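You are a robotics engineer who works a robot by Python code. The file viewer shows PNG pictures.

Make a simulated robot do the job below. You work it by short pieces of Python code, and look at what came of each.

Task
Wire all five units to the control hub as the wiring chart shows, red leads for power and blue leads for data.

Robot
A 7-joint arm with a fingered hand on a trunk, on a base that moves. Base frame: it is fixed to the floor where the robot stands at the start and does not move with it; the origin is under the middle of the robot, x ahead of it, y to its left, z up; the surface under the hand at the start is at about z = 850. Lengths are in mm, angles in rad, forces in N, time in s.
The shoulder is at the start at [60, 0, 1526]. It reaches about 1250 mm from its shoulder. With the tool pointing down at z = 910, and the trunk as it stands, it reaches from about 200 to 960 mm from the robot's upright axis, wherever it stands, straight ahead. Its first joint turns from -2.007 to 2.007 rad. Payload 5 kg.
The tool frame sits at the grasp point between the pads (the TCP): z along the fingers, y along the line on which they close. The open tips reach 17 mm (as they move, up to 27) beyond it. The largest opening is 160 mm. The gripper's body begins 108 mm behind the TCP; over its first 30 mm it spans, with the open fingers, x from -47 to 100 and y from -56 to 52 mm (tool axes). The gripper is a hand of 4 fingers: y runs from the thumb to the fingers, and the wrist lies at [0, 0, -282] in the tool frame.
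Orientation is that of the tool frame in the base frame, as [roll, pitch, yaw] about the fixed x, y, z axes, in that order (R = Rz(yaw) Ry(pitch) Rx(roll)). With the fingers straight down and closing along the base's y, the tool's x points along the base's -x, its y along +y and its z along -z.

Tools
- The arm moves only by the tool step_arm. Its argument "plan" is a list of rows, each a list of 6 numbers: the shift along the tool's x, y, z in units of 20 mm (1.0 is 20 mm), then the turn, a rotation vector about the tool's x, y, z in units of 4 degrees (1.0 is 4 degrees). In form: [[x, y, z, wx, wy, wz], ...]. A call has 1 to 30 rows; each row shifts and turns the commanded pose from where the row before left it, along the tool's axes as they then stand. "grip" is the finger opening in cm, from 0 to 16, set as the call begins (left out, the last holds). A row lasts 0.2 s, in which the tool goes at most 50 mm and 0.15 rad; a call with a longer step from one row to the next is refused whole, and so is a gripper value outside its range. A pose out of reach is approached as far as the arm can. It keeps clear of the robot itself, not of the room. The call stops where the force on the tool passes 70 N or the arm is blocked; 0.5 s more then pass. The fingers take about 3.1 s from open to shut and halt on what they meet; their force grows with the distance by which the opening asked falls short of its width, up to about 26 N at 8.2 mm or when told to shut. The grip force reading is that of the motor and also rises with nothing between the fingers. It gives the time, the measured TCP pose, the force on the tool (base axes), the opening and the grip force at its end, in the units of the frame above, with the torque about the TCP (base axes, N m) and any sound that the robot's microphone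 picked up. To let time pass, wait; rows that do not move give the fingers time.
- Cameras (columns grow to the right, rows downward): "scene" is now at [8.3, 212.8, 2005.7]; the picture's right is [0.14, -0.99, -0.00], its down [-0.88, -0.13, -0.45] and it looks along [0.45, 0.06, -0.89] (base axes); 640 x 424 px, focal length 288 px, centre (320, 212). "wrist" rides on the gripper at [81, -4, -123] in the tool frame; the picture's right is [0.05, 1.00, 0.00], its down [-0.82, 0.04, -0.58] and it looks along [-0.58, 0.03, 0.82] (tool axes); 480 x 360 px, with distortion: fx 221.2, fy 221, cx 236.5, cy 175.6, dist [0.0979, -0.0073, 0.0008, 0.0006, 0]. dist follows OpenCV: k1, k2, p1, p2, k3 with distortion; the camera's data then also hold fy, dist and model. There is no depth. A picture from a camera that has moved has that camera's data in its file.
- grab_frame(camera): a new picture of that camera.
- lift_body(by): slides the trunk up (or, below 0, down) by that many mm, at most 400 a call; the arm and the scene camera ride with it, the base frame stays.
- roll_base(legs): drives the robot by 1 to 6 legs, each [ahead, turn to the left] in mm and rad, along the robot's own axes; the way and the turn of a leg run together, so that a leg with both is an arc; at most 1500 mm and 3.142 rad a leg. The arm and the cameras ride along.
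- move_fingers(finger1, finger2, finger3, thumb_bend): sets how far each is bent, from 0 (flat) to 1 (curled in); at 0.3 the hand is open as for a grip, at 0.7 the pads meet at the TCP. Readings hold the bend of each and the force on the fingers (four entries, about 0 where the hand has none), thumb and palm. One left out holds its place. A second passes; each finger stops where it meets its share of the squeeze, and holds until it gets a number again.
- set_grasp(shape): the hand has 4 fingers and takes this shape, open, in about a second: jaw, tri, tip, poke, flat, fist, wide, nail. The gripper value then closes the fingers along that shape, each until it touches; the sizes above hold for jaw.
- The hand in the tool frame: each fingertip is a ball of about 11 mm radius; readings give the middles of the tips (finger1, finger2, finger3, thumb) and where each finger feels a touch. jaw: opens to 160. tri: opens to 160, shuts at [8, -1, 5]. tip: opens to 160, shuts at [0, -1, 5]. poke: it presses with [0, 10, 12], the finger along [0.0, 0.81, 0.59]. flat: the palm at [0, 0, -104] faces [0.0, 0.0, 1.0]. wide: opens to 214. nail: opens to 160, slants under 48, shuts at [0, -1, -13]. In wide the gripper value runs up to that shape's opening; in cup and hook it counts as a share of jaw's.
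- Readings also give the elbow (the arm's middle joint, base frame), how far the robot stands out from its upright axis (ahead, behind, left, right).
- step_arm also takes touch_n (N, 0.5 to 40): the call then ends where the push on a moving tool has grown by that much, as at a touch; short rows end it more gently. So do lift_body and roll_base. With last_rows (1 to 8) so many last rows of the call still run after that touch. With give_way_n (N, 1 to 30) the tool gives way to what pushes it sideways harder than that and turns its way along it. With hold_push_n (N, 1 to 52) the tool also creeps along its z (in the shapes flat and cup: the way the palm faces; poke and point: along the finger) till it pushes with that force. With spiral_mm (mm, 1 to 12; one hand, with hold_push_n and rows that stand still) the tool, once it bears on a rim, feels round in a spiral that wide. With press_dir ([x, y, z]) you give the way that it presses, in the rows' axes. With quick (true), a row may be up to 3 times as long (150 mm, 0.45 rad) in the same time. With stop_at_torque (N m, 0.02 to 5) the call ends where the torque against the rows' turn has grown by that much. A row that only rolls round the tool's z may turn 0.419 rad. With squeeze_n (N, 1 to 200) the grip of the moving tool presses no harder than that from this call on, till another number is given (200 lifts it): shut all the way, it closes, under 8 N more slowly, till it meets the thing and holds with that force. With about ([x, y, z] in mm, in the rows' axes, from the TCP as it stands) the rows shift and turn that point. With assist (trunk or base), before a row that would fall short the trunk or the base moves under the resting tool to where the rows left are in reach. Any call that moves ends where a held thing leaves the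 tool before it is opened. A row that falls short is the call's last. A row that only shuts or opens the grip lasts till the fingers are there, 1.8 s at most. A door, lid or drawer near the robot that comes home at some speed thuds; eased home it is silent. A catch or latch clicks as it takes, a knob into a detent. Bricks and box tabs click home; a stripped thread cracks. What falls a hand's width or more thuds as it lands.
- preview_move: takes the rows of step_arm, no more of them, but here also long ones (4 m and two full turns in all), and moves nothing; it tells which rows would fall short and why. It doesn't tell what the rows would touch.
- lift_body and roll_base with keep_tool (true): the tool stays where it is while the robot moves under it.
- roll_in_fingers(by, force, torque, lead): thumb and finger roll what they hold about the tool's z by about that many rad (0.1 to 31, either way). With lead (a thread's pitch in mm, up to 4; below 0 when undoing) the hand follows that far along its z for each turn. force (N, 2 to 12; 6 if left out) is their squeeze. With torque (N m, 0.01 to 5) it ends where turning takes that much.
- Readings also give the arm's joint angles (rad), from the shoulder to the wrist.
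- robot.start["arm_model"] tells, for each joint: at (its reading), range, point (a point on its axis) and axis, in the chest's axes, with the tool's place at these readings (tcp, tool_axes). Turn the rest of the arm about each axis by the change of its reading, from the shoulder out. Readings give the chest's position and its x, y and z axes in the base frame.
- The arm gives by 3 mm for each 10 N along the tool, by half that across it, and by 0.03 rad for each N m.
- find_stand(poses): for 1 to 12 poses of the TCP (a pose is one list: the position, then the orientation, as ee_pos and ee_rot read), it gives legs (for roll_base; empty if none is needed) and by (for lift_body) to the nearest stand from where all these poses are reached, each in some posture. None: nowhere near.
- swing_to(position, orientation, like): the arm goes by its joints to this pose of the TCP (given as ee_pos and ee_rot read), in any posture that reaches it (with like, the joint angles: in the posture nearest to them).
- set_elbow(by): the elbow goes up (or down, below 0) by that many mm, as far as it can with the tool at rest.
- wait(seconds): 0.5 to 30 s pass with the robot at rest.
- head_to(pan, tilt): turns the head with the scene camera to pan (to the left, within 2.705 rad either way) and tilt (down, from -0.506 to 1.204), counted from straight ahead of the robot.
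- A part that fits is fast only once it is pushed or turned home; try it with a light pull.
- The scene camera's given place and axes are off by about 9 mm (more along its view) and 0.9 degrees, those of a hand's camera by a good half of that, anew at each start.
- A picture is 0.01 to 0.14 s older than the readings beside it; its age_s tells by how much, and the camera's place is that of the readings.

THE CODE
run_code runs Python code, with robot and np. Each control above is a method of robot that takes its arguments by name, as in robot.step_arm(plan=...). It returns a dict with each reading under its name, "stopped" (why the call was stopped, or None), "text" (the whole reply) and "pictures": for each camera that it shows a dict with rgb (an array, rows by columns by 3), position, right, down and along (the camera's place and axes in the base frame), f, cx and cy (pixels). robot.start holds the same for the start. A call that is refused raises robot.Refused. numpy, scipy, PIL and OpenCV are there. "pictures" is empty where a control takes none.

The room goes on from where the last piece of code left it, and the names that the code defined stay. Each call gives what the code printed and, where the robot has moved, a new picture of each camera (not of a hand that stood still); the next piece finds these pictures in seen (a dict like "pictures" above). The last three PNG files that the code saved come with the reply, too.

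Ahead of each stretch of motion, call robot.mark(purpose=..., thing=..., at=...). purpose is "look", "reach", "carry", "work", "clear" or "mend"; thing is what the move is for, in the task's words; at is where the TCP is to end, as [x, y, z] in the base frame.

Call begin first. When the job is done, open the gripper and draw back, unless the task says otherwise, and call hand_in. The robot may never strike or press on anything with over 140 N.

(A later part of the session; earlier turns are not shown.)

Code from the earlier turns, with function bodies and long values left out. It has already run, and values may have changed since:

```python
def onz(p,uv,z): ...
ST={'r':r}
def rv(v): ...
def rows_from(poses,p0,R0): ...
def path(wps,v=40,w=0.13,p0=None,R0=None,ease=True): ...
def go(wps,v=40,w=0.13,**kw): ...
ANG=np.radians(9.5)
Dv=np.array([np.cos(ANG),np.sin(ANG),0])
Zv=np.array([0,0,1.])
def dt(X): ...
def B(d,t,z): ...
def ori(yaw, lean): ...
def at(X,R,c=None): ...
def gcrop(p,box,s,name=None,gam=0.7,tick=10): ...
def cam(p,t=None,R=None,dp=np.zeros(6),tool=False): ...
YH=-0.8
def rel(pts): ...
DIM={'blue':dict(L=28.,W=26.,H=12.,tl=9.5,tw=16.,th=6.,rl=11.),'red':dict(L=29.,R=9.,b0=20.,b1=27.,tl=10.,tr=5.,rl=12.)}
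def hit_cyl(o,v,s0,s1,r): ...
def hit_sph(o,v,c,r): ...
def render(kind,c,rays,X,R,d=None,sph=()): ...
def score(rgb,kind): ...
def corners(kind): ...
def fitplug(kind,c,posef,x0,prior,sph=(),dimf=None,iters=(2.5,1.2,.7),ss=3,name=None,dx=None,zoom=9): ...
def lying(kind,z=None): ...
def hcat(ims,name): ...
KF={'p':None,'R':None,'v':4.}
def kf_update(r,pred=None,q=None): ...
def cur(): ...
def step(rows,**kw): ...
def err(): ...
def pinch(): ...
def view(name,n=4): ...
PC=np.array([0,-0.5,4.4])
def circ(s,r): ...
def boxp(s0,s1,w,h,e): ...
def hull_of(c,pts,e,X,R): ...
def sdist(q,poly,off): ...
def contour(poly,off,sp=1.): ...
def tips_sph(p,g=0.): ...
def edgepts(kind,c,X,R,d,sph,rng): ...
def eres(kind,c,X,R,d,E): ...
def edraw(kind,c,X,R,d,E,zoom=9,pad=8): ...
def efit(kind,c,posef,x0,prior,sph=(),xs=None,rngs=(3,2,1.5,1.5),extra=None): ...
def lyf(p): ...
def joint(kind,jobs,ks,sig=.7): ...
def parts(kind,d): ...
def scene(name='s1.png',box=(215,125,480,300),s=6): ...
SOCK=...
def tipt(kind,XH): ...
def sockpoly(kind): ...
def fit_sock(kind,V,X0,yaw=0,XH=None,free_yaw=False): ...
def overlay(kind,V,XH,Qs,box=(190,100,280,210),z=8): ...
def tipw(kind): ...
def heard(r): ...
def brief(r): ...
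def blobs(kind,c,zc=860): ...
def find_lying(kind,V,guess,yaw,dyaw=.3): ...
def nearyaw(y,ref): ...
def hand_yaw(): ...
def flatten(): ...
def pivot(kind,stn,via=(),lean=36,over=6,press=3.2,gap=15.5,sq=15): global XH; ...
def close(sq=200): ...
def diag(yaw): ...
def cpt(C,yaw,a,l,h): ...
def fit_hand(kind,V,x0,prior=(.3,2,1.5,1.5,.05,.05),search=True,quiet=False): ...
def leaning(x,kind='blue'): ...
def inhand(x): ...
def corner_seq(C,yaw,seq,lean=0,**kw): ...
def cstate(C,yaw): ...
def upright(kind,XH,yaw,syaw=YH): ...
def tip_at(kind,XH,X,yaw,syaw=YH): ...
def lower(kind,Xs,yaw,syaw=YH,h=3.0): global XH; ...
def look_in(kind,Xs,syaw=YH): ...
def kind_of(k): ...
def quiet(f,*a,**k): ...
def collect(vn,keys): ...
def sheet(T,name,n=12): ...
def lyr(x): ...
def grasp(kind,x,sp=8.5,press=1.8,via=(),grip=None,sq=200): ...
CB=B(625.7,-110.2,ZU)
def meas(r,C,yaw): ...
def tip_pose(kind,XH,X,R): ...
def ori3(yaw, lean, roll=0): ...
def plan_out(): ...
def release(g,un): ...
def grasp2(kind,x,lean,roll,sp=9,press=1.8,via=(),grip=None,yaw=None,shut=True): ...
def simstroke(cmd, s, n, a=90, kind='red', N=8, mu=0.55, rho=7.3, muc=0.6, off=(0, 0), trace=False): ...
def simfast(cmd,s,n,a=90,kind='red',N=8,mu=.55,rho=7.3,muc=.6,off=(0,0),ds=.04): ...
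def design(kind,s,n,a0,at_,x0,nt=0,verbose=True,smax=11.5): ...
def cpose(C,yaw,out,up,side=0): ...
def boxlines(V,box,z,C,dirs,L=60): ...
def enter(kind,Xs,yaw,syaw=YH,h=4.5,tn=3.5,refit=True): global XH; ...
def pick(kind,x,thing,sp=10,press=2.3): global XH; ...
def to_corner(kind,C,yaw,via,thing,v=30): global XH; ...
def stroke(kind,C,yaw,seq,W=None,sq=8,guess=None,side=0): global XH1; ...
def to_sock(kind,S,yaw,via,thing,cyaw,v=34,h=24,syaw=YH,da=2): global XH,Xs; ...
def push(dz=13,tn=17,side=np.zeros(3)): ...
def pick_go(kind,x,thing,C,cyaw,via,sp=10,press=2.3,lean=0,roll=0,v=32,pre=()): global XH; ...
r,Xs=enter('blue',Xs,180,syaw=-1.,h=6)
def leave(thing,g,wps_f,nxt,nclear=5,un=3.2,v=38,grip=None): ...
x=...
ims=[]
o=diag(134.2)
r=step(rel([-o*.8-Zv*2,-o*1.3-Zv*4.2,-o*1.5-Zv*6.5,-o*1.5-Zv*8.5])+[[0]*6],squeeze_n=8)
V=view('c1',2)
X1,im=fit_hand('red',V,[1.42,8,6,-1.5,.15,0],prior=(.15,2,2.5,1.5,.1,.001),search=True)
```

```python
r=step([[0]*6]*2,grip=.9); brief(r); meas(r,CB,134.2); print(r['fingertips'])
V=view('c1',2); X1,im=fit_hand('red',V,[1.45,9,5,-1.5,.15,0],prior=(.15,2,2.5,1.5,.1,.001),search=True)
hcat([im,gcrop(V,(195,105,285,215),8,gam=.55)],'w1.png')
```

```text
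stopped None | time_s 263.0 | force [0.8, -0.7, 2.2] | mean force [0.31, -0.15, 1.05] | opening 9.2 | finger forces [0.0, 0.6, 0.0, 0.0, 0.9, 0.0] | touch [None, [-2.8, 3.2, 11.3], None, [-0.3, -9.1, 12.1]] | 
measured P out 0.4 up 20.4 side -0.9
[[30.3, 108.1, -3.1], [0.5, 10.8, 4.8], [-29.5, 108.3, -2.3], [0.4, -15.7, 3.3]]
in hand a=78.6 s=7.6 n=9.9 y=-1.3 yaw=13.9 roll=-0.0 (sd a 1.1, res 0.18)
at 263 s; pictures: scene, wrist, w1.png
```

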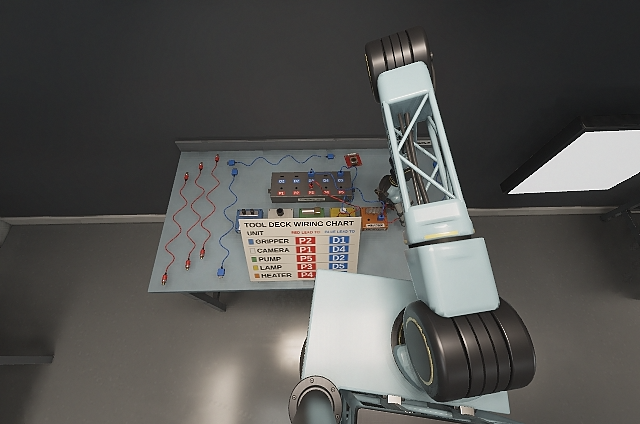

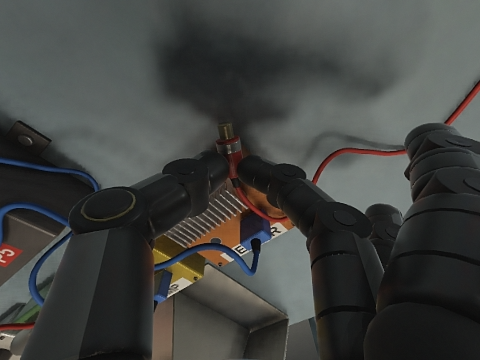

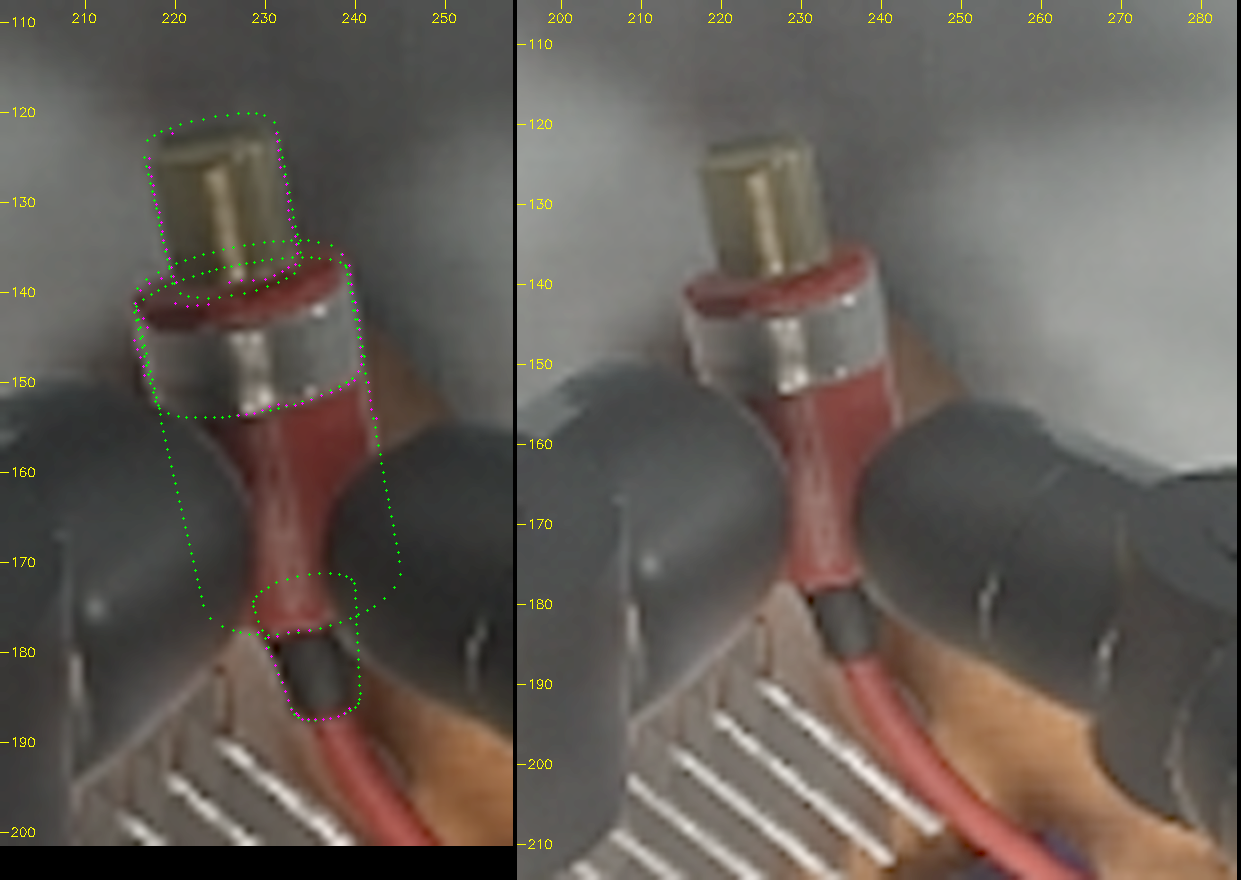

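```python
r0=robot.wait(seconds=.5); KF['P']=KF.get('P'); kf_update(r0); ST['r']=r0; meas(r0,CB,134.2); print(pinch()-dt(CB))
r=step(rel([-o*.3-Zv*2.5,-o*.5-Zv*5.5,-o*.5-Zv*8]),grip=1.4); brief(r); meas(r,CB,134.2); print(r['fingertips'])
V=view('c1',1)
r=step([[0]*6],grip=0,squeeze_n=9); brief(r); meas(r,CB,134.2); print(r['fingertips'])
V2=view('c2',2); X1,im=fit_hand('red',V2,[1.4,8,4,-1.5,.1,0],prior=(.15,2,2.5,1.5,.1,.001),search=True)
hcat([gcrop(V,(195,105,285,215),6,gam=.55),im,gcrop(V2,(195,105,285,215),6,gam=.55)],'w1.png')
```

```text
measured P out 0.5 up 20.4 side -0.9
[ 1.03  0.27 20.12]
stopped None | time_s 264.6 | force [0.8, -0.7, 0.5] | opening 15.1 | finger forces [0.0, 3.0, 0.0, 0.0, 4.0, 0.0] | touch [None, [-1.1, 6.2, 2.4], None, [-0.6, -12.0, 3.0]] | 
measured P out -0.8 up 2.4 side 1.1
[[30.2, 113.8, -6.7], [0.1, 14.2, 5.0], [-29.5, 113.7, -6.4], [0.2, -20.5, 2.9]]
stopped None | time_s 265.3 | force [0.3, -0.1, 1.5] | mean force [0.91, 0.3, 1.5] | opening 12.5 | finger forces [0.1, 2.7, 0.0, 0.0, 3.9, 0.0] | touch [None, [-0.5, 6.3, 3.8], None, [-1.1, -11.4, 4.4]] | 
measured P out -0.8 up 2.7 side 1.2
[[29.8, 106.3, -1.4], [-0.6, 13.7, 5.8], [-30.2, 106.3, -1.0], [0.2, -19.2, 3.4]]
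in hand a=77.2 s=10.6 n=-1.1 y=-1.3 yaw=10.7 roll=0.0 (sd a 1.0, res 0.28)
at 265 s; pictures: scene, wrist, w1.png
```

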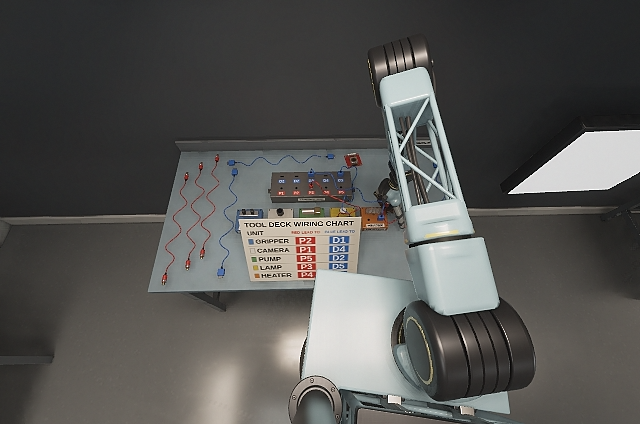

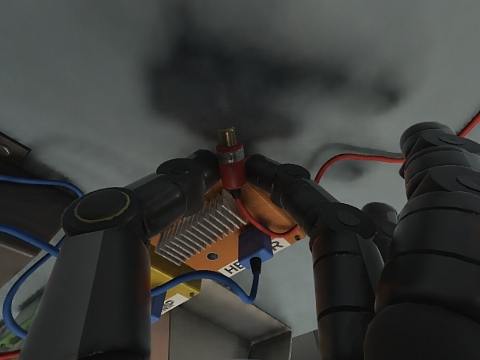

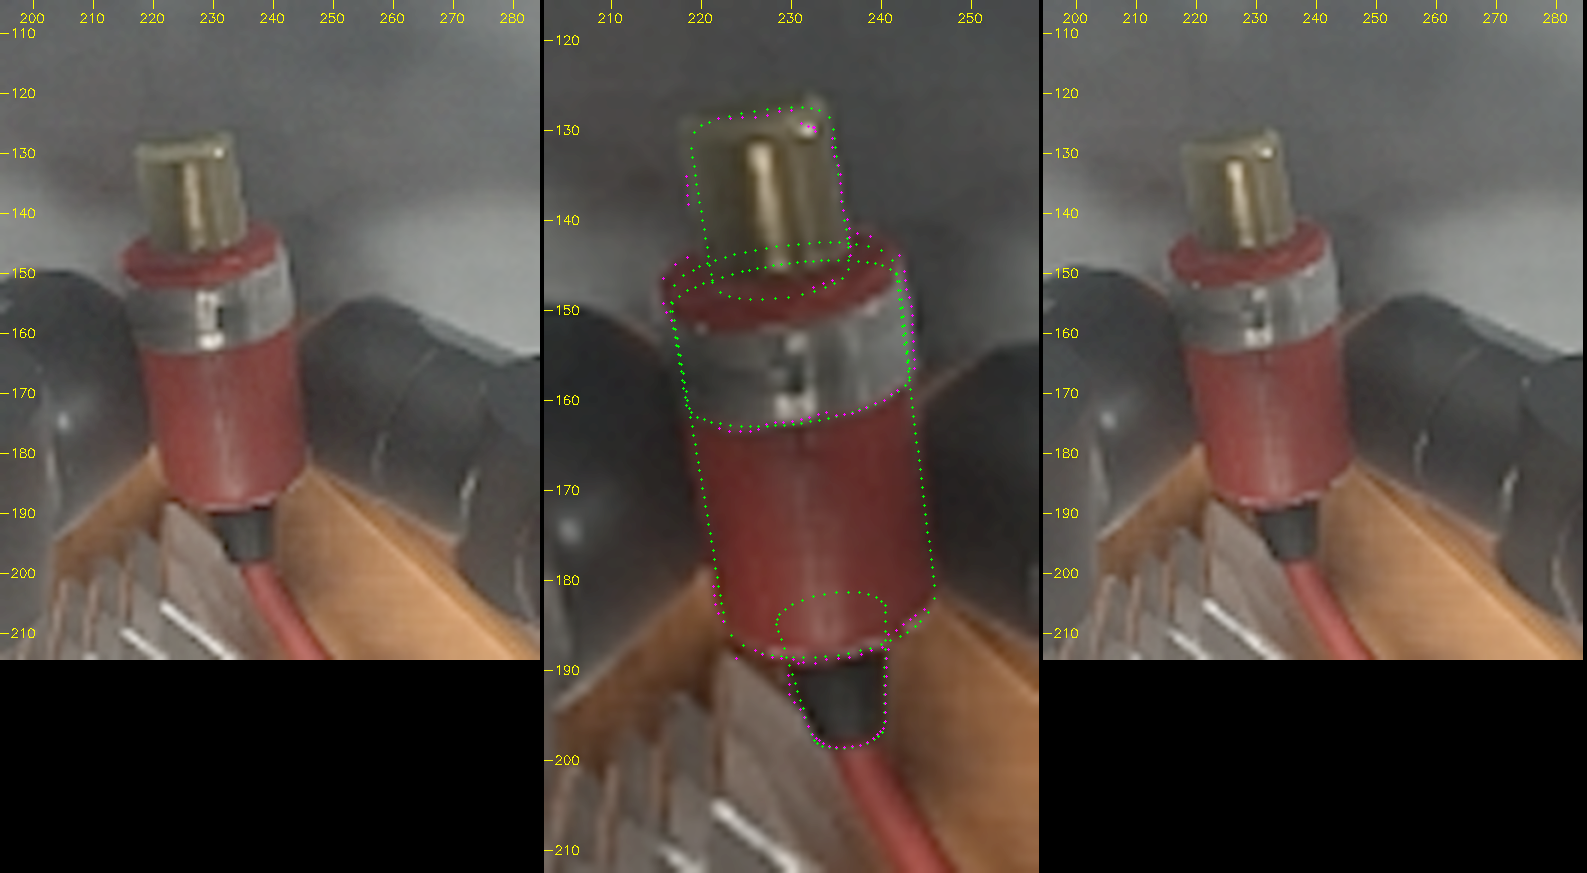

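```python
r=robot.wait(seconds=.5); ST['r']=r; kf_update(r); brief(r); print(r['fingertips'],pinch()-dt(CB))
V2=view('c2',6); ims=[]
for n0 in(-2,-5):
    X1,im=fit_hand('red',V2,[1.38,12,n0,-1.3,.18,0],prior=(.15,3,3,1.5,.1,.001),search=False); ims.append(im)
hcat(ims,'w1.png')
```

```text
stopped None | time_s 265.8 | force [1.4, -0.4, 1.8] | mean force [1.33, 0.08, 1.45] | opening 12.4 | finger forces [0.0, 4.9, 0.0, 0.0, 6.3, 0.0] | touch [None, [-1.5, 6.5, 3.8], None, [-1.3, -10.7, 2.9]] | 
[[30.1, 100.0, 2.2], [-0.6, 13.7, 5.8], [-29.9, 98.9, 2.8], [0.2, -19.2, 3.4]] [-2.02  0.29  2.23]
in hand a=79.3 s=8.8 n=-4.8 y=-1.4 yaw=10.1 roll=0.0 (sd a 1.0, res 0.20)
in hand a=86.4 s=11.0 n=-2.8 y=-1.5 yaw=9.4 roll=-0.0 (sd a 1.4, res 0.21)
at 266 s; pictures: scene, wrist, w1.png
```

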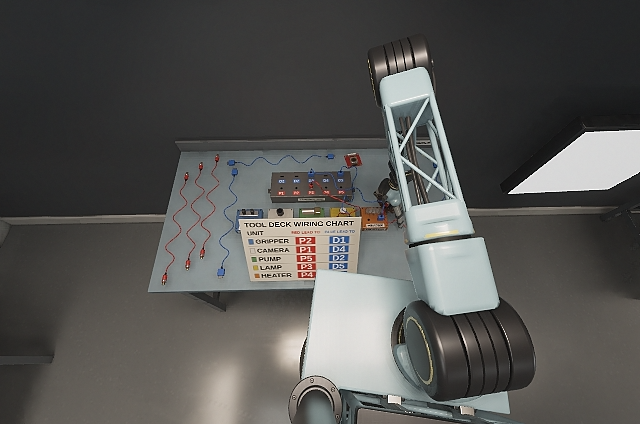

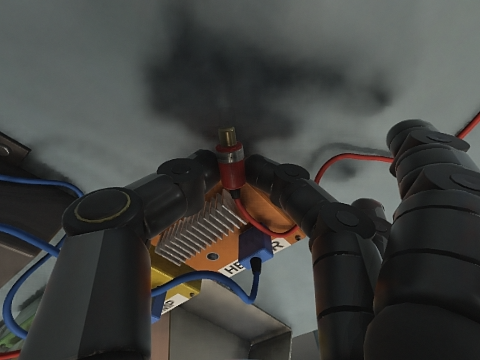

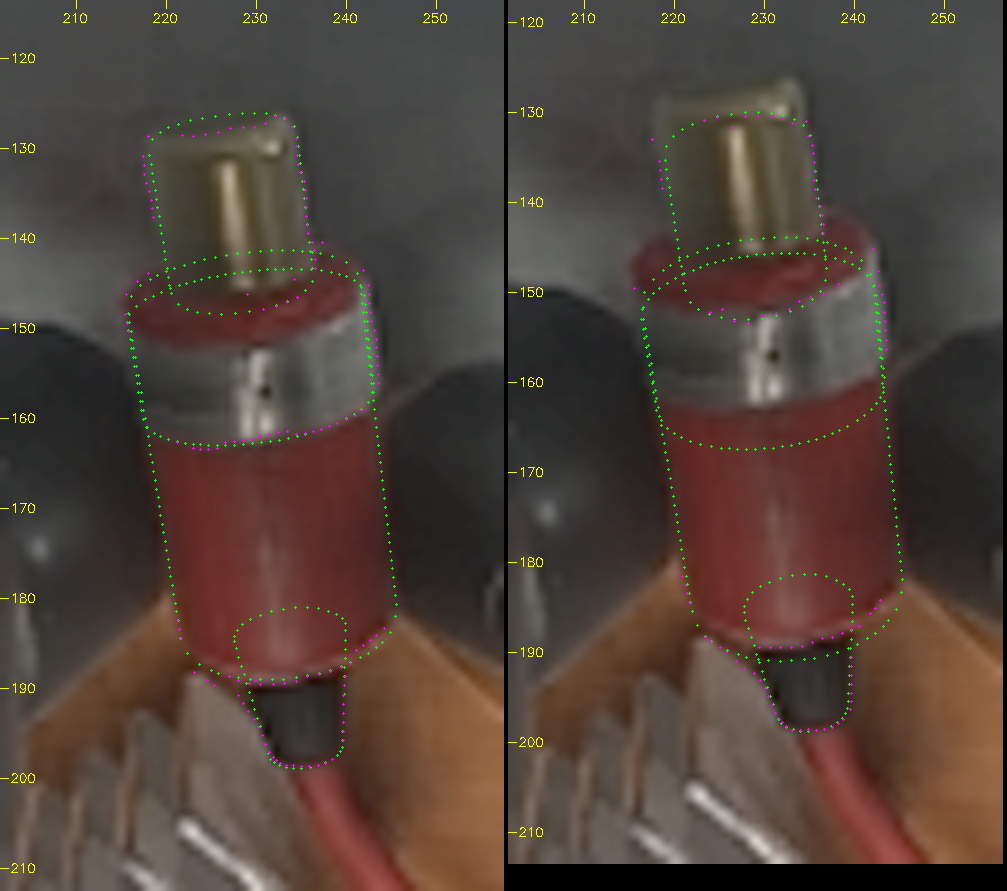

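```python
XH=np.array([1.38,8.8,-4.8,-1.4,.18,0]); p,R=cur()
robot.mark(purpose='mend',thing='red plug (seat it back in the pinch)',at=[float(v) for v in cpose(CB,134.2,-5.5,11.5,.3)[0]])
r=step(rows_from([cpose(CB,134.2,-2,8.5,.2),cpose(CB,134.2,-5.5,11.5,.3)],p,R)); meas(r,CB,134.2); brief(r)
r=step([[0]*6],grip=1.9); brief(r); print(r['fingertips'][1],r['fingertips'][3]); Va=view('c1',1)
r=step([[0]*6],grip=0,squeeze_n=9); brief(r); meas(r,CB,134.2); print(r['fingertips'])
V2=view('c2',2); X1,im=fit_hand('red',V2,[1.5,9,1,-1.5,.15,0],prior=(.15,2.5,3,1.5,.1,.001),search=True)
hcat([gcrop(Va,(195,105,285,215),6,gam=.55),im,gcrop(V2,(195,105,285,215),6,gam=.55)],'w1.png')
```

```text
measured P out -4.4 up 11.8 side 2.3
stopped None | time_s 266.7 | force [0.3, 0.4, 0.7] | opening 12.4 | finger forces [0.0, 4.6, 0.0, 0.0, 4.5, 0.1] | touch [None, [-1.6, 6.7, 3.0], None, [1.5, -9.0, 1.7]] | 
stopped None | time_s 267.9 | force [0.0, 0.2, 0.0] | mean force [0.23, 0.08, -0.34] | opening 19.8 | finger forces [0.0, 0.1, 0.0, 0.0, 0.1, 0.0] | 
[-0.4, 18.2, 6.1] [0.0, -23.4, 4.6]
stopped None | time_s 269.2 | force [2.7, 0.3, 2.1] | mean force [0.55, 0.33, 0.7] | opening 0.1 | finger forces [0.0, 0.3, 0.0, 0.0, 0.6, 0.0] | touch [None, [-5.7, 10.1, 18.9], None, [7.3, -16.7, 20.4]] | 
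measured P out -4.1 up 11.4 side 1.2
[[30.2, 125.7, -14.6], [-0.8, 12.4, 7.3], [-30.3, 123.2, -13.5], [0.0, -14.2, 4.8]]
in hand a=75.4 s=10.2 n=-0.1 y=-1.9 yaw=3.7 roll=0.0 (sd a 2.1, res 0.09)
at 270 s; pictures: scene, wrist, w1.png
```

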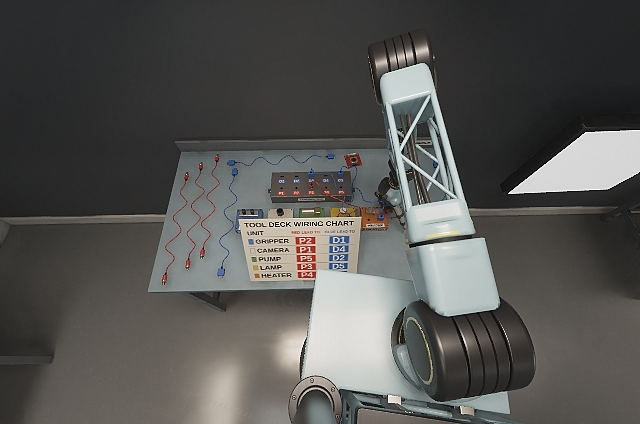

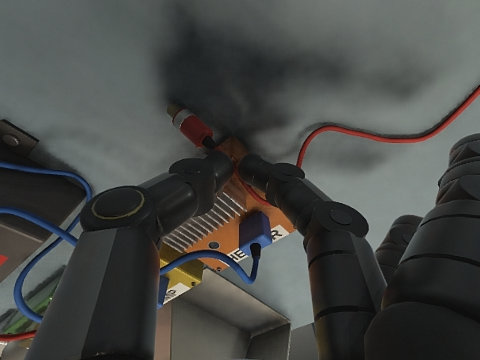

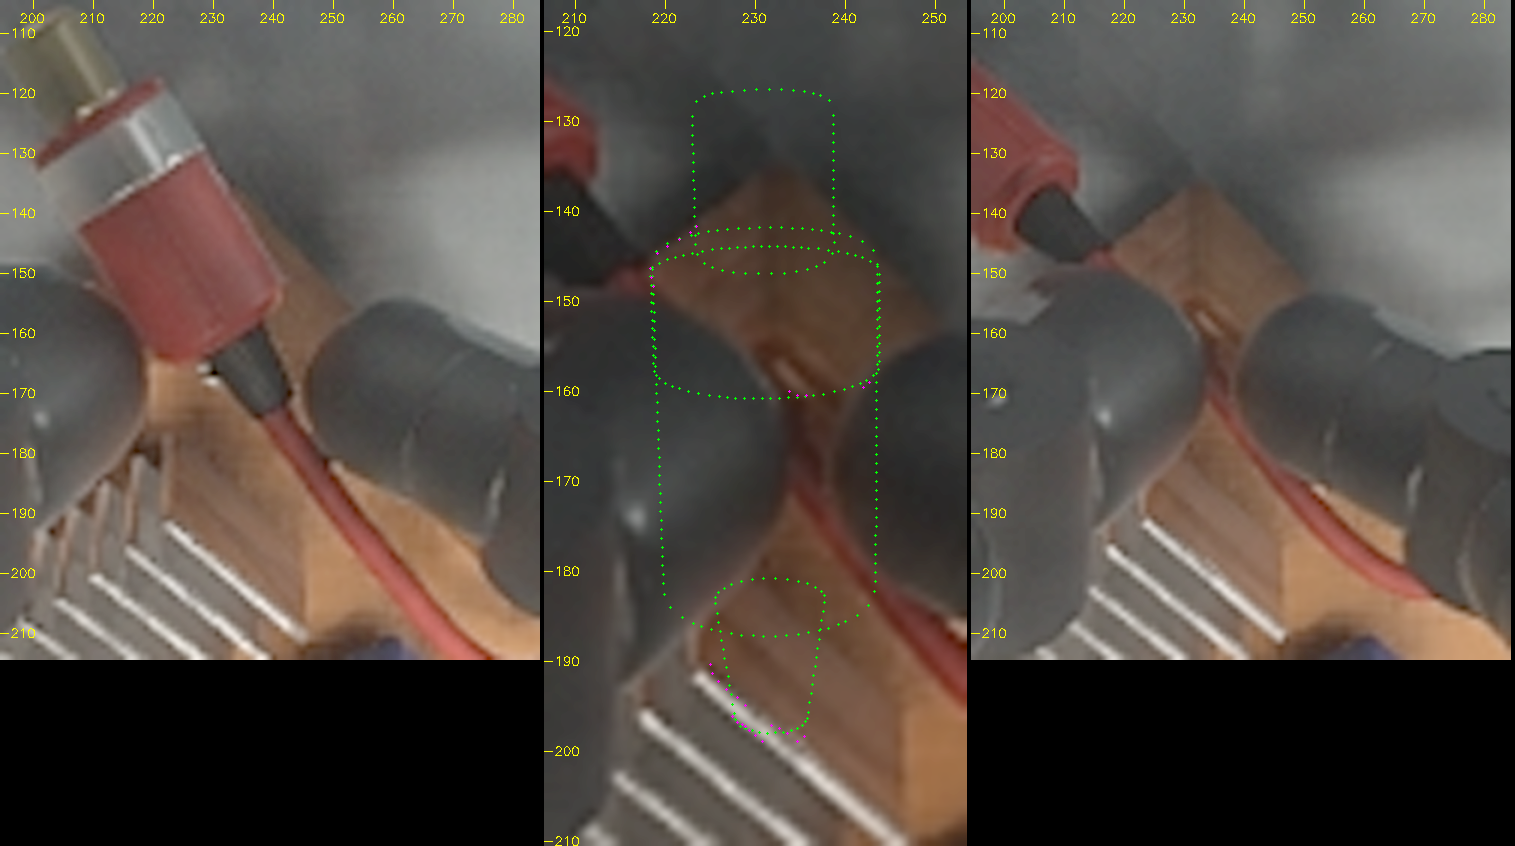

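```python
V=view('m',6); c=cam(V)
def free(x): return B(x[0],x[1],x[2]),rv(Zv*(ANG+x[3]))@rv(np.array([0,x[4],0]))
def fit_free(kind,V,uv_rear,uv_tip,zs=(865,872,880,888),name='w1.png'):
    c=cam(V); res=[]; Lt=DIM[kind]['L']+DIM[kind]['tl']
    for z in zs:
        Xr=onz(c,np.array(uv_rear,float),z); best=None
        for zt in np.arange(853,z+5,1.):
            Xt=onz(c,np.array(uv_tip,float),zt); e=abs(np.linalg.norm(Xt-Xr)-Lt)
            if best is None or e<best[0]: best=(e,Xt)
        dv=dt(best[1]-Xr); x0=np.r_[dt(Xr),np.arctan2(dv[1],dv[0]),np.arctan2(-dv[2],np.hypot(dv[0],dv[1]))]
        x,sd,m,im=efit(kind,c,free,x0,[6,6,6,.3,.3],tips_sph(V,0) if False else (),rngs=(3,2,1.5,1.5)); X,R=free(x)
        print(z,round(best[0],1),'rear',x[:3].round(1),'heading %.0f pitch %.0f'%tuple(np.degrees(x[3:5])),'tip',dt(X+R[:,0]*Lt).round(1),'res %.2f'%m,sd[:3].round(1)); res.append((x,im))
    hcat([q[1] for q in res]+[gcrop(V,(155,90,245,180),6,gam=.55)],name); return res
res=fit_free('red',V,(205,137),(172,107),zs=(868,876,884))
```

```text
868 4.1 rear [ 642.8 -102.3  872.8] heading 9 pitch 33 tip [674.6 -97.5 851.6] res 0.11 [0.3 0.5 1.2]
876 0.7 rear [ 642.9 -102.5  873.3] heading 9 pitch 34 tip [674.5 -97.6 851.9] res 0.10 [0.3 0.5 1.2]
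884 0.3 rear [ 643.  -102.7  873.9] heading 9 pitch 34 tip [674.5 -97.7 852.3] res 0.09 [0.3 0.5 1.3]
at 271 s; pictures: none, as the robot has not moved
```

```python
xf=res[1][0]; Xr,Rp=free(xf); Pg=Xr+Rp[:,0]*8; print(dt(Pg)); Rg=ori3(189,-18,3); P0=B(*pinch())
wps=[at(P0+Zv*14,ori(138,0)),at(Pg-Rg[:,2]*38,Rg)]
print(robot.preview_move(plan=path(wps+[at(Pg,Rg)],v=20)[0])['text'][:60])
robot.mark(purpose='mend',thing='red plug hanging at the heater',at=[float(v) for v in at(Pg,Rg)[0]])
r=go(wps,v=15,grip=2.6); brief(r); print(r['joint angles'])
V=view('m2',4); c=cam(V); x,sd,m,im=efit('red',c,free,xf,[6,6,4,.3,.3],tips_sph(V,1),rngs=(4,3,2,1.5)); print(x[:3],np.degrees(x[3:]),m); hcat([im,gcrop(V,(185,90,285,210),6,gam=.55)],'w1.png')
```

```text
[ 649.45 -101.49  868.86]
every row is in reach
fingertips at the last pose, as now be
stopped None | time_s 273.8 | force [-0.3, 0.7, 0.3] | opening 25.1 | finger forces [0.0, 0.1, 0.1, 0.0, 0.0, 0.0] | 
[0.349, 1.314, 0.335, 1.953, -2.704, 0.436, -2.641]
[ 639.25 -104.75  872.72] [11.68 30.63] 0.11169381496469705
at 274 s; pictures: scene, wrist, w1.png
```

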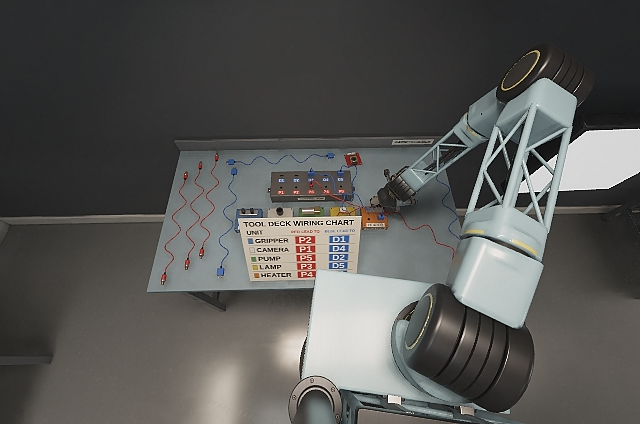

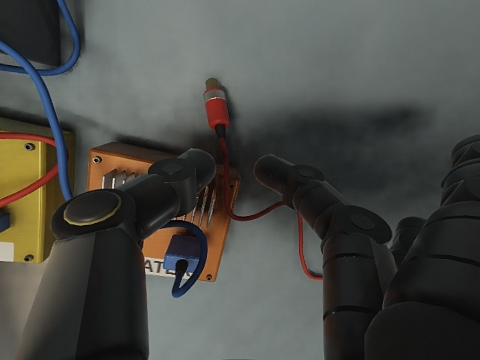

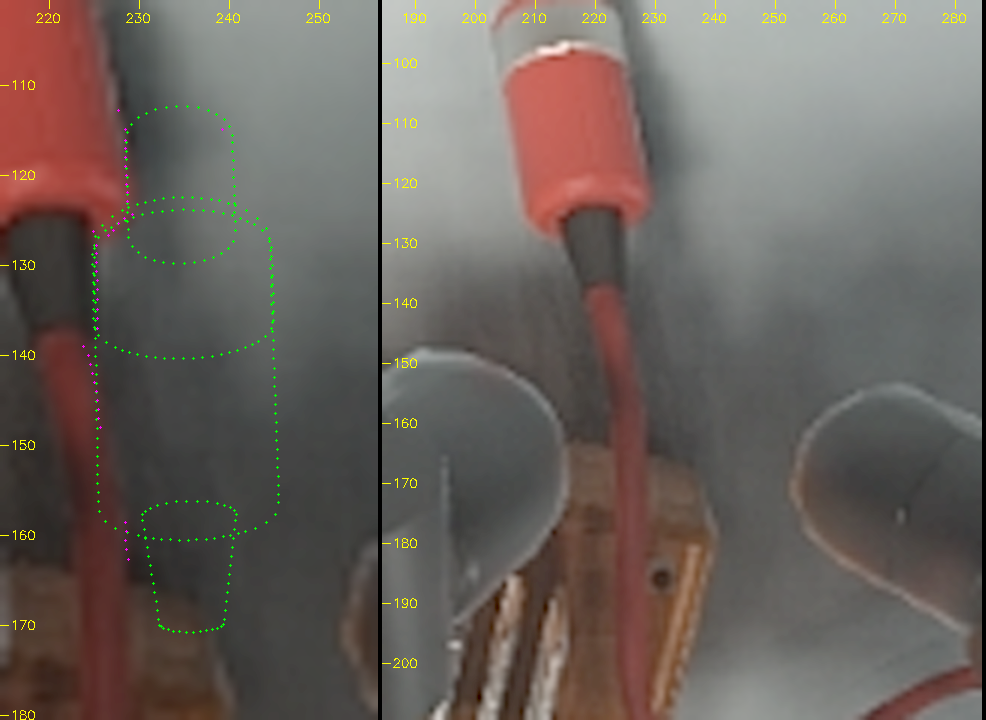

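```python
res=fit_free('red',V,(218.5,123),(211.5,82),zs=(860,866,872)); hcat([q[1] for q in res],'w1.png')
```

```text
860 6.0 rear [661.9 -86.5 863.8] heading 21 pitch -2 tip [697.7 -72.5 864.9] res 0.40 [0.1 0.1 1.2]
866 4.5 rear [661.4 -86.9 871. ] heading 22 pitch 28 tip [693.  -74.  853.1] res 0.14 [0.1 0.1 1.6]
872 2.2 rear [661.5 -86.9 871.6] heading 22 pitch 28 tip [692.9 -74.  853.5] res 0.14 [0.1 0.1 1.6]
at 274 s; pictures: w1.png
```

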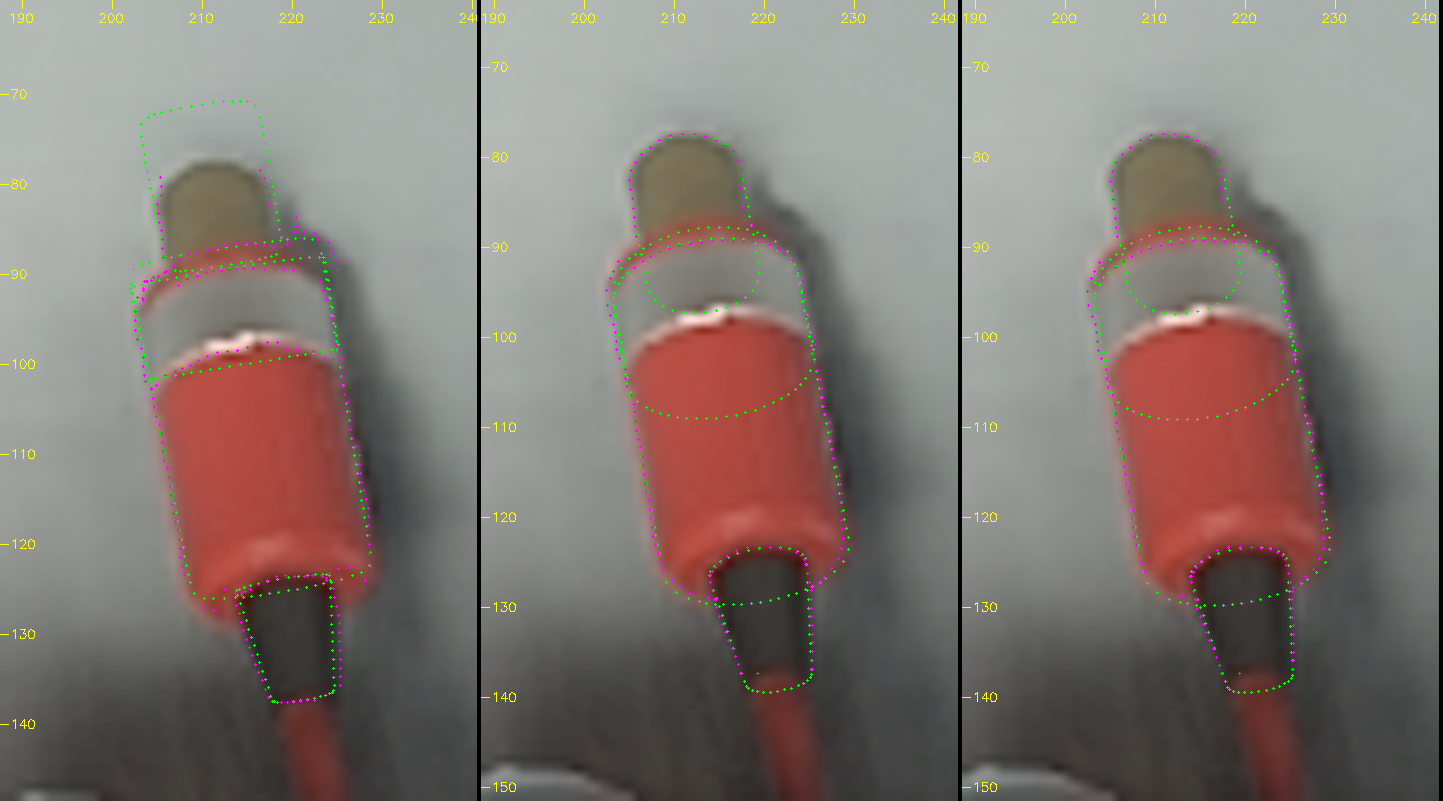

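```python
xf=res[2][0]+[0,0,.6,0,0]; Xr,Rp=free(xf); Pg=Xr+Rp[:,0]*7.8; print(dt(Pg)); Rg=ori3(201,-25,3.5); cc=np.array([0,-.8,4.4])
wps=[at(Pg-Rg[:,2]*22+Zv*4,Rg,cc),at(Pg+Zv*2.5,Rg,cc)]
print(robot.preview_move(plan=path(wps,v=12)[0])['text'][:160]); print(ST['r']["joints allow a turn about the tool's z of"])
r=go(wps,v=14); brief(r); print(r['joint angles'],r['elbow'])
V=view('m3',3); c=cam(V); x,sd,m,im=efit('red',c,free,xf,[6,6,1.5,.3,.2],tips_sph(V,1),rngs=(4,3,2,1.5)); print(x[:3],np.degrees(x[3:]),m); Xr,Rp=free(x); p,R=cur(); print('P in plug frame',Rp.T@(p+R@cc-Xr)); hcat([im,gcrop(V,(185,100,285,220),6,gam=.55)],'w1.png')
```

```text
[667.82 -84.29 868.55]
every row is in reach
fingertips at the last pose, as now bent (base frame): [[752.0, -70.0, 910.0], [685.0, 7.0, 872.0], [705.0, -98.0, 884.0], [660.0, 48.0, 8
[2.618, -0.524]
stopped None | time_s 275.3 | force [1.5, -0.7, 1.0] | opening 25.1 | finger forces [0.0, 0.0, 0.0, 0.1, 2.2, 0.0] | touch [None, None, None, [-13.3, -57.9, -40.5]] | 
[0.522, 1.463, 0.482, 1.883, -2.868, 0.49, -2.911] [505.0, -235.3, 1539.8]
[662.   -86.2  871.65] [22.29 28.3 ] 0.12579140254623958
P in plug frame [ 4.97 -0.27  2.46]
at 275 s; pictures: scene, wrist, w1.png
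```

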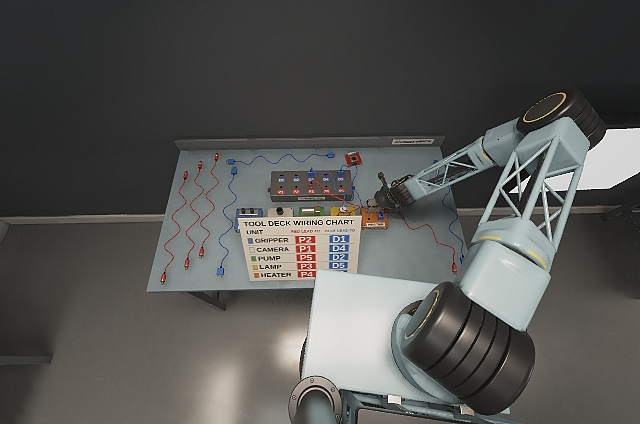

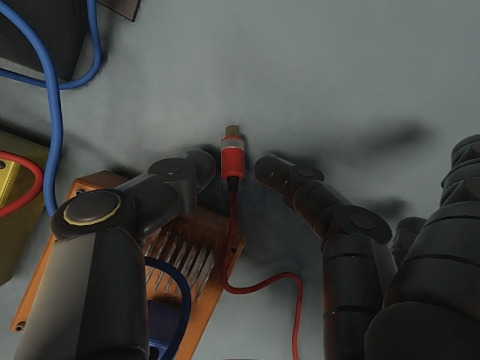

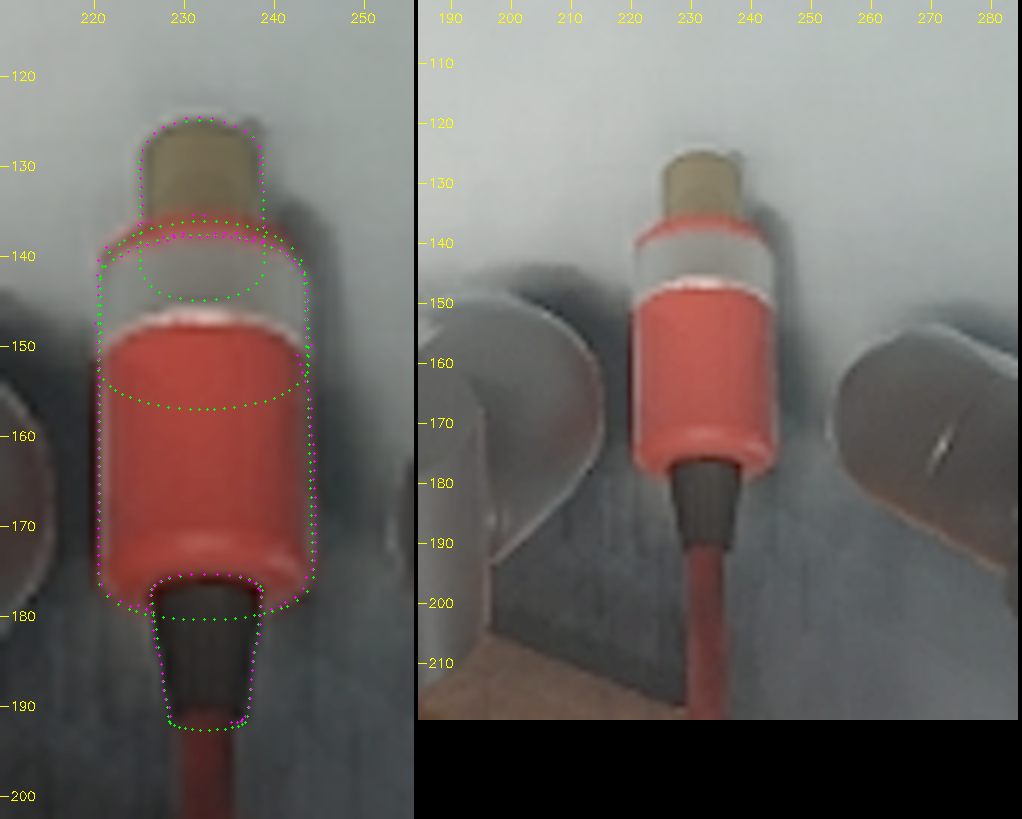

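```python
Pg=Xr+Rp[:,0]*8.3+Rp[:,2]*1.0; Rg=ori3(201.5,-21,2.5); print(dt(Pg))
p,R=cur(); r=step(rows_from([at(Pg,Rg,cc)],p,R)); brief(r)
r=close(200); print(r['fingertips'])
V=view('g',2); XH,im=fit_hand('red',V,[np.radians(41),8,1,-1,0,0],prior=(.12,2,2,1.5,.08,.001),search=True); hcat([im,gcrop(V,(195,105,285,215),7,gam=.55)],'w1.png')
```

```text
[669.2  -83.24 868.6 ]
stopped None | time_s 275.9 | force [-0.9, -0.4, -0.1] | opening 25.1 | finger forces [0.0, 0.0, 0.0, 0.0, 0.1, 0.0] | 
stopped None | time_s 277.0 | force [-0.1, -0.7, -1.0] | mean force [-0.01, 0.19, 0.23] | opening 10.7 | finger forces [0.1, 21.9, 0.0, 0.1, 22.1, 0.1] | touch [None, [-0.1, 8.9, 6.2], None, [0.8, -8.8, 4.5]] | 
[[29.5, 120.4, -11.3], [0.4, 16.1, 6.1], [-30.4, 118.7, -9.8], [0.1, -17.2, 3.1]]
in hand a=41.8 s=9.1 n=1.3 y=0.7 yaw=3.2 roll=-0.0 (sd a 1.4, res 0.14)
at 277 s; pictures: scene, wrist, w1.png
```

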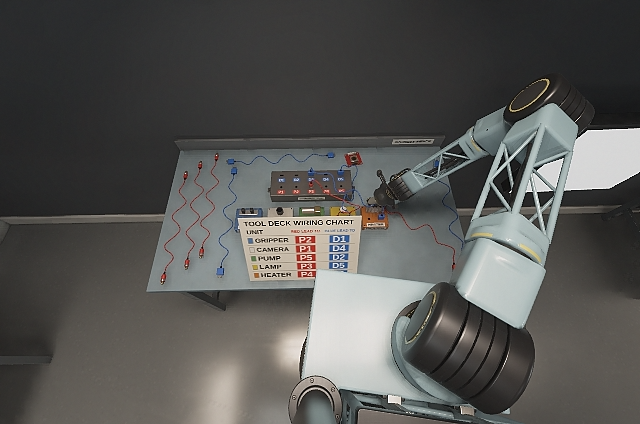

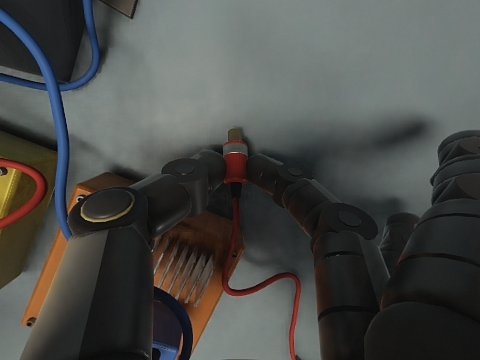

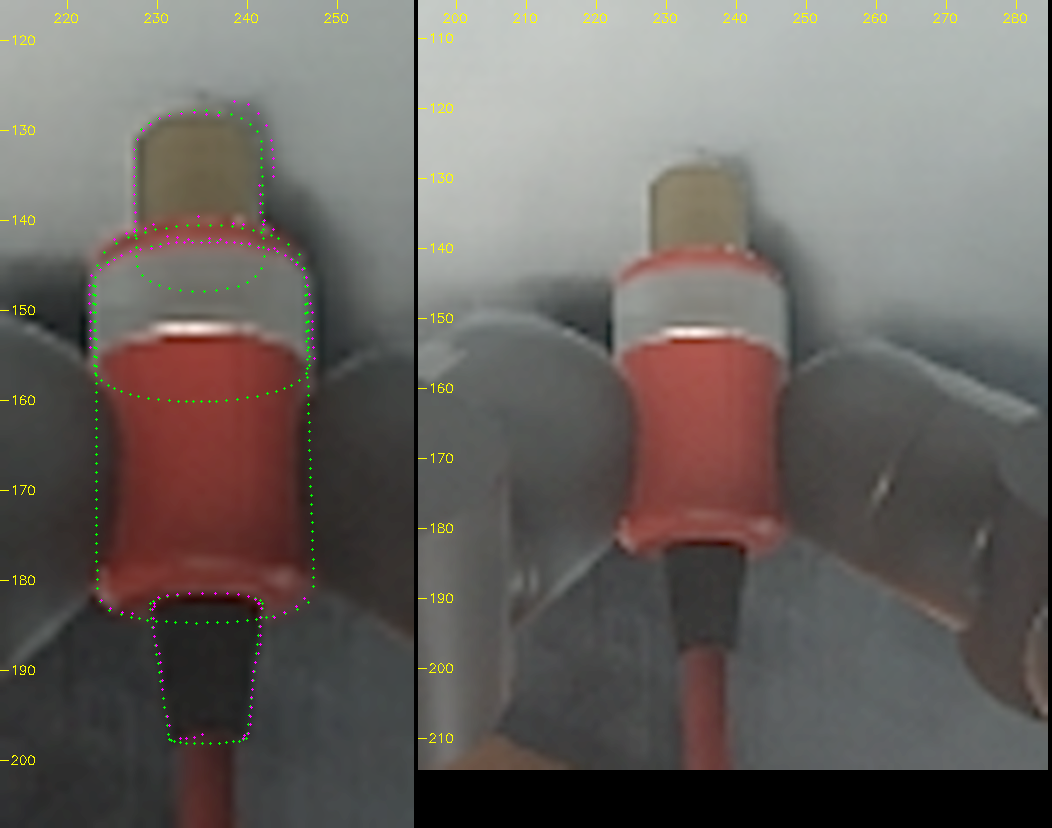

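```python
def to_sock2(kind,S,yaw,wps,thing,v=34,h=24,syaw=YH,**kw):
    global XH,Xs
    wps=list(wps)+[tip_at(kind,XH,S+Zv*h,yaw,syaw)]
    t=robot.preview_move(plan=path(wps,v=v)[0][:30])['text']
    if not t.startswith('every row'): print(t); return None
    robot.mark(purpose='carry',thing=thing,at=[float(v) for v in wps[-1][0]])
    r=go(wps,v=v,**kw); brief(r); print(r['fingertips'],r['joint angles'],r['elbow'])
    V=view('h'); XH,im=fit_hand(kind,V,XH,prior=(.12,1.5,1.5,1.5,.08,.001 if kind=='red' else .05)); Xs,sy,Q=fit_sock(kind,V,S,syaw,XH,free_yaw=True); hcat([im,overlay(kind,V,XH,Q,(190,70,280,210),6)],'w1.png'); return r
P0=B(*pinch())
r=to_sock2('red',SOCK['HP'],133,[at(P0+Zv*45+Dv*6,ori3(198,-16,2)),at(B(650,-75,1000),ori(172,8)),at(B(590,-35,1010),ori(145,32)),at(B(566,-29,975),ori(135,40))],'red lead: first plug to the HEATER power socket',v=30)
```

```text
stopped None | time_s 281.0 | force [-0.3, 0.4, -0.3] | opening 9.3 | finger forces [0.0, 24.8, 0.0, 0.0, 24.8, 0.0] | touch [None, [-0.3, 7.3, 4.9], None, [0.2, -9.1, 2.6]] | 
[[29.4, 95.8, 4.9], [-0.2, 14.0, 6.1], [-30.1, 95.0, 5.2], [-0.2, -14.9, 2.5]] [-0.264, 1.442, -0.443, 1.497, -2.21, -1.208, -1.637] [548.7, 115.0, 1550.9]
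in hand a=54.5 s=9.3 n=3.0 y=-0.7 yaw=3.8 roll=-0.0 (sd a 1.1, res 0.27)
socket [564.31 -29.64 886.99] off map [-0.63 -0.31] yaw -0.8 grow -0.23 n 50 score 7.0
at 281 s; pictures: scene, wrist, w1.png
```

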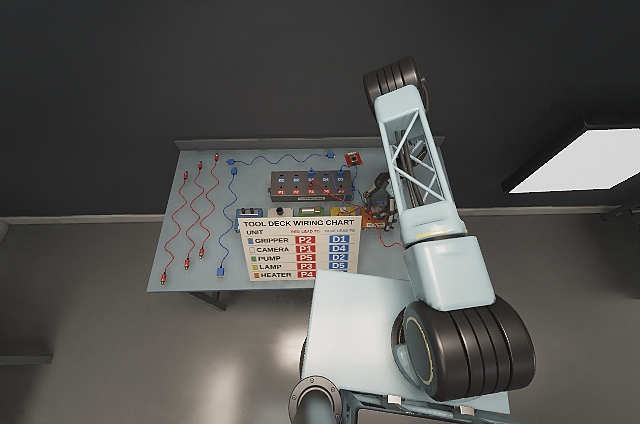

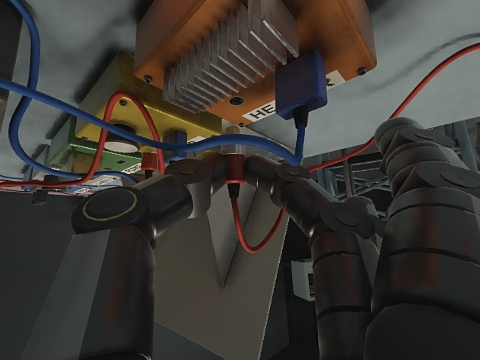

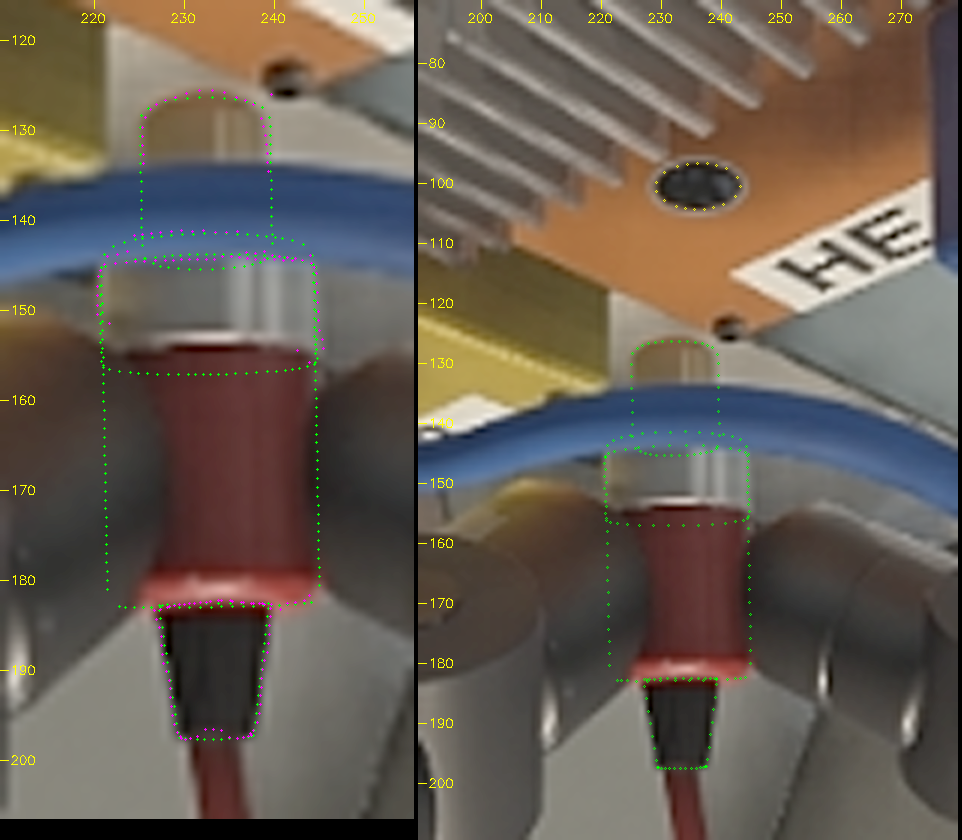

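```python
c=cam(V); gcrop(V,(150,50,330,150),8,'w1.png',gam=.7)
for uv,z in (((207,109),887),((198,112),901),((166,96),901),((296,57),901)): print(uv,dt(onz(c,np.array(uv,float),z)))
for yw in(126,133):
    R=ori3(yw,47,3.5); P=SOCK['HP']+Zv*18.6+diag(yw)*3
    for nm,q in (('thumb',(0,-16,3)),('thumb open',(0,-24,4.5)),('tnail',(8,-20,17.5)),('tj1',(0,-45,-20)),('fj1',(0,42,-18)),('fmid',(0,50,-40))): print(yw,nm,dt(P+R@(np.array(q)-PC)).round(0),end='; ')
    print()
```

```text
(207, 109) [697.19 -53.35 887.  ]
(198, 112) [693.72 -50.87 901.  ]
(166, 96) [693.99 -34.53 901.  ]
(296, 57) [735.94 -83.7  901.  ]
126 thumb [580. -23. 906.]; 126 thumb open [586. -18. 904.]; 126 tnail [579. -18. 890.]; 126 tj1 [614. -19. 919.]; 126 fj1 [543. -69. 923.]; 126 fmid [547. -87. 939.]; 
133 thumb [579. -22. 906.]; 133 thumb open [584. -15. 904.]; 133 tnail [578. -16. 890.]; 133 tj1 [612. -14. 919.]; 133 fj1 [548. -72. 923.]; 133 fmid [554. -88. 939.];
at 281 s; pictures: w1.png
```

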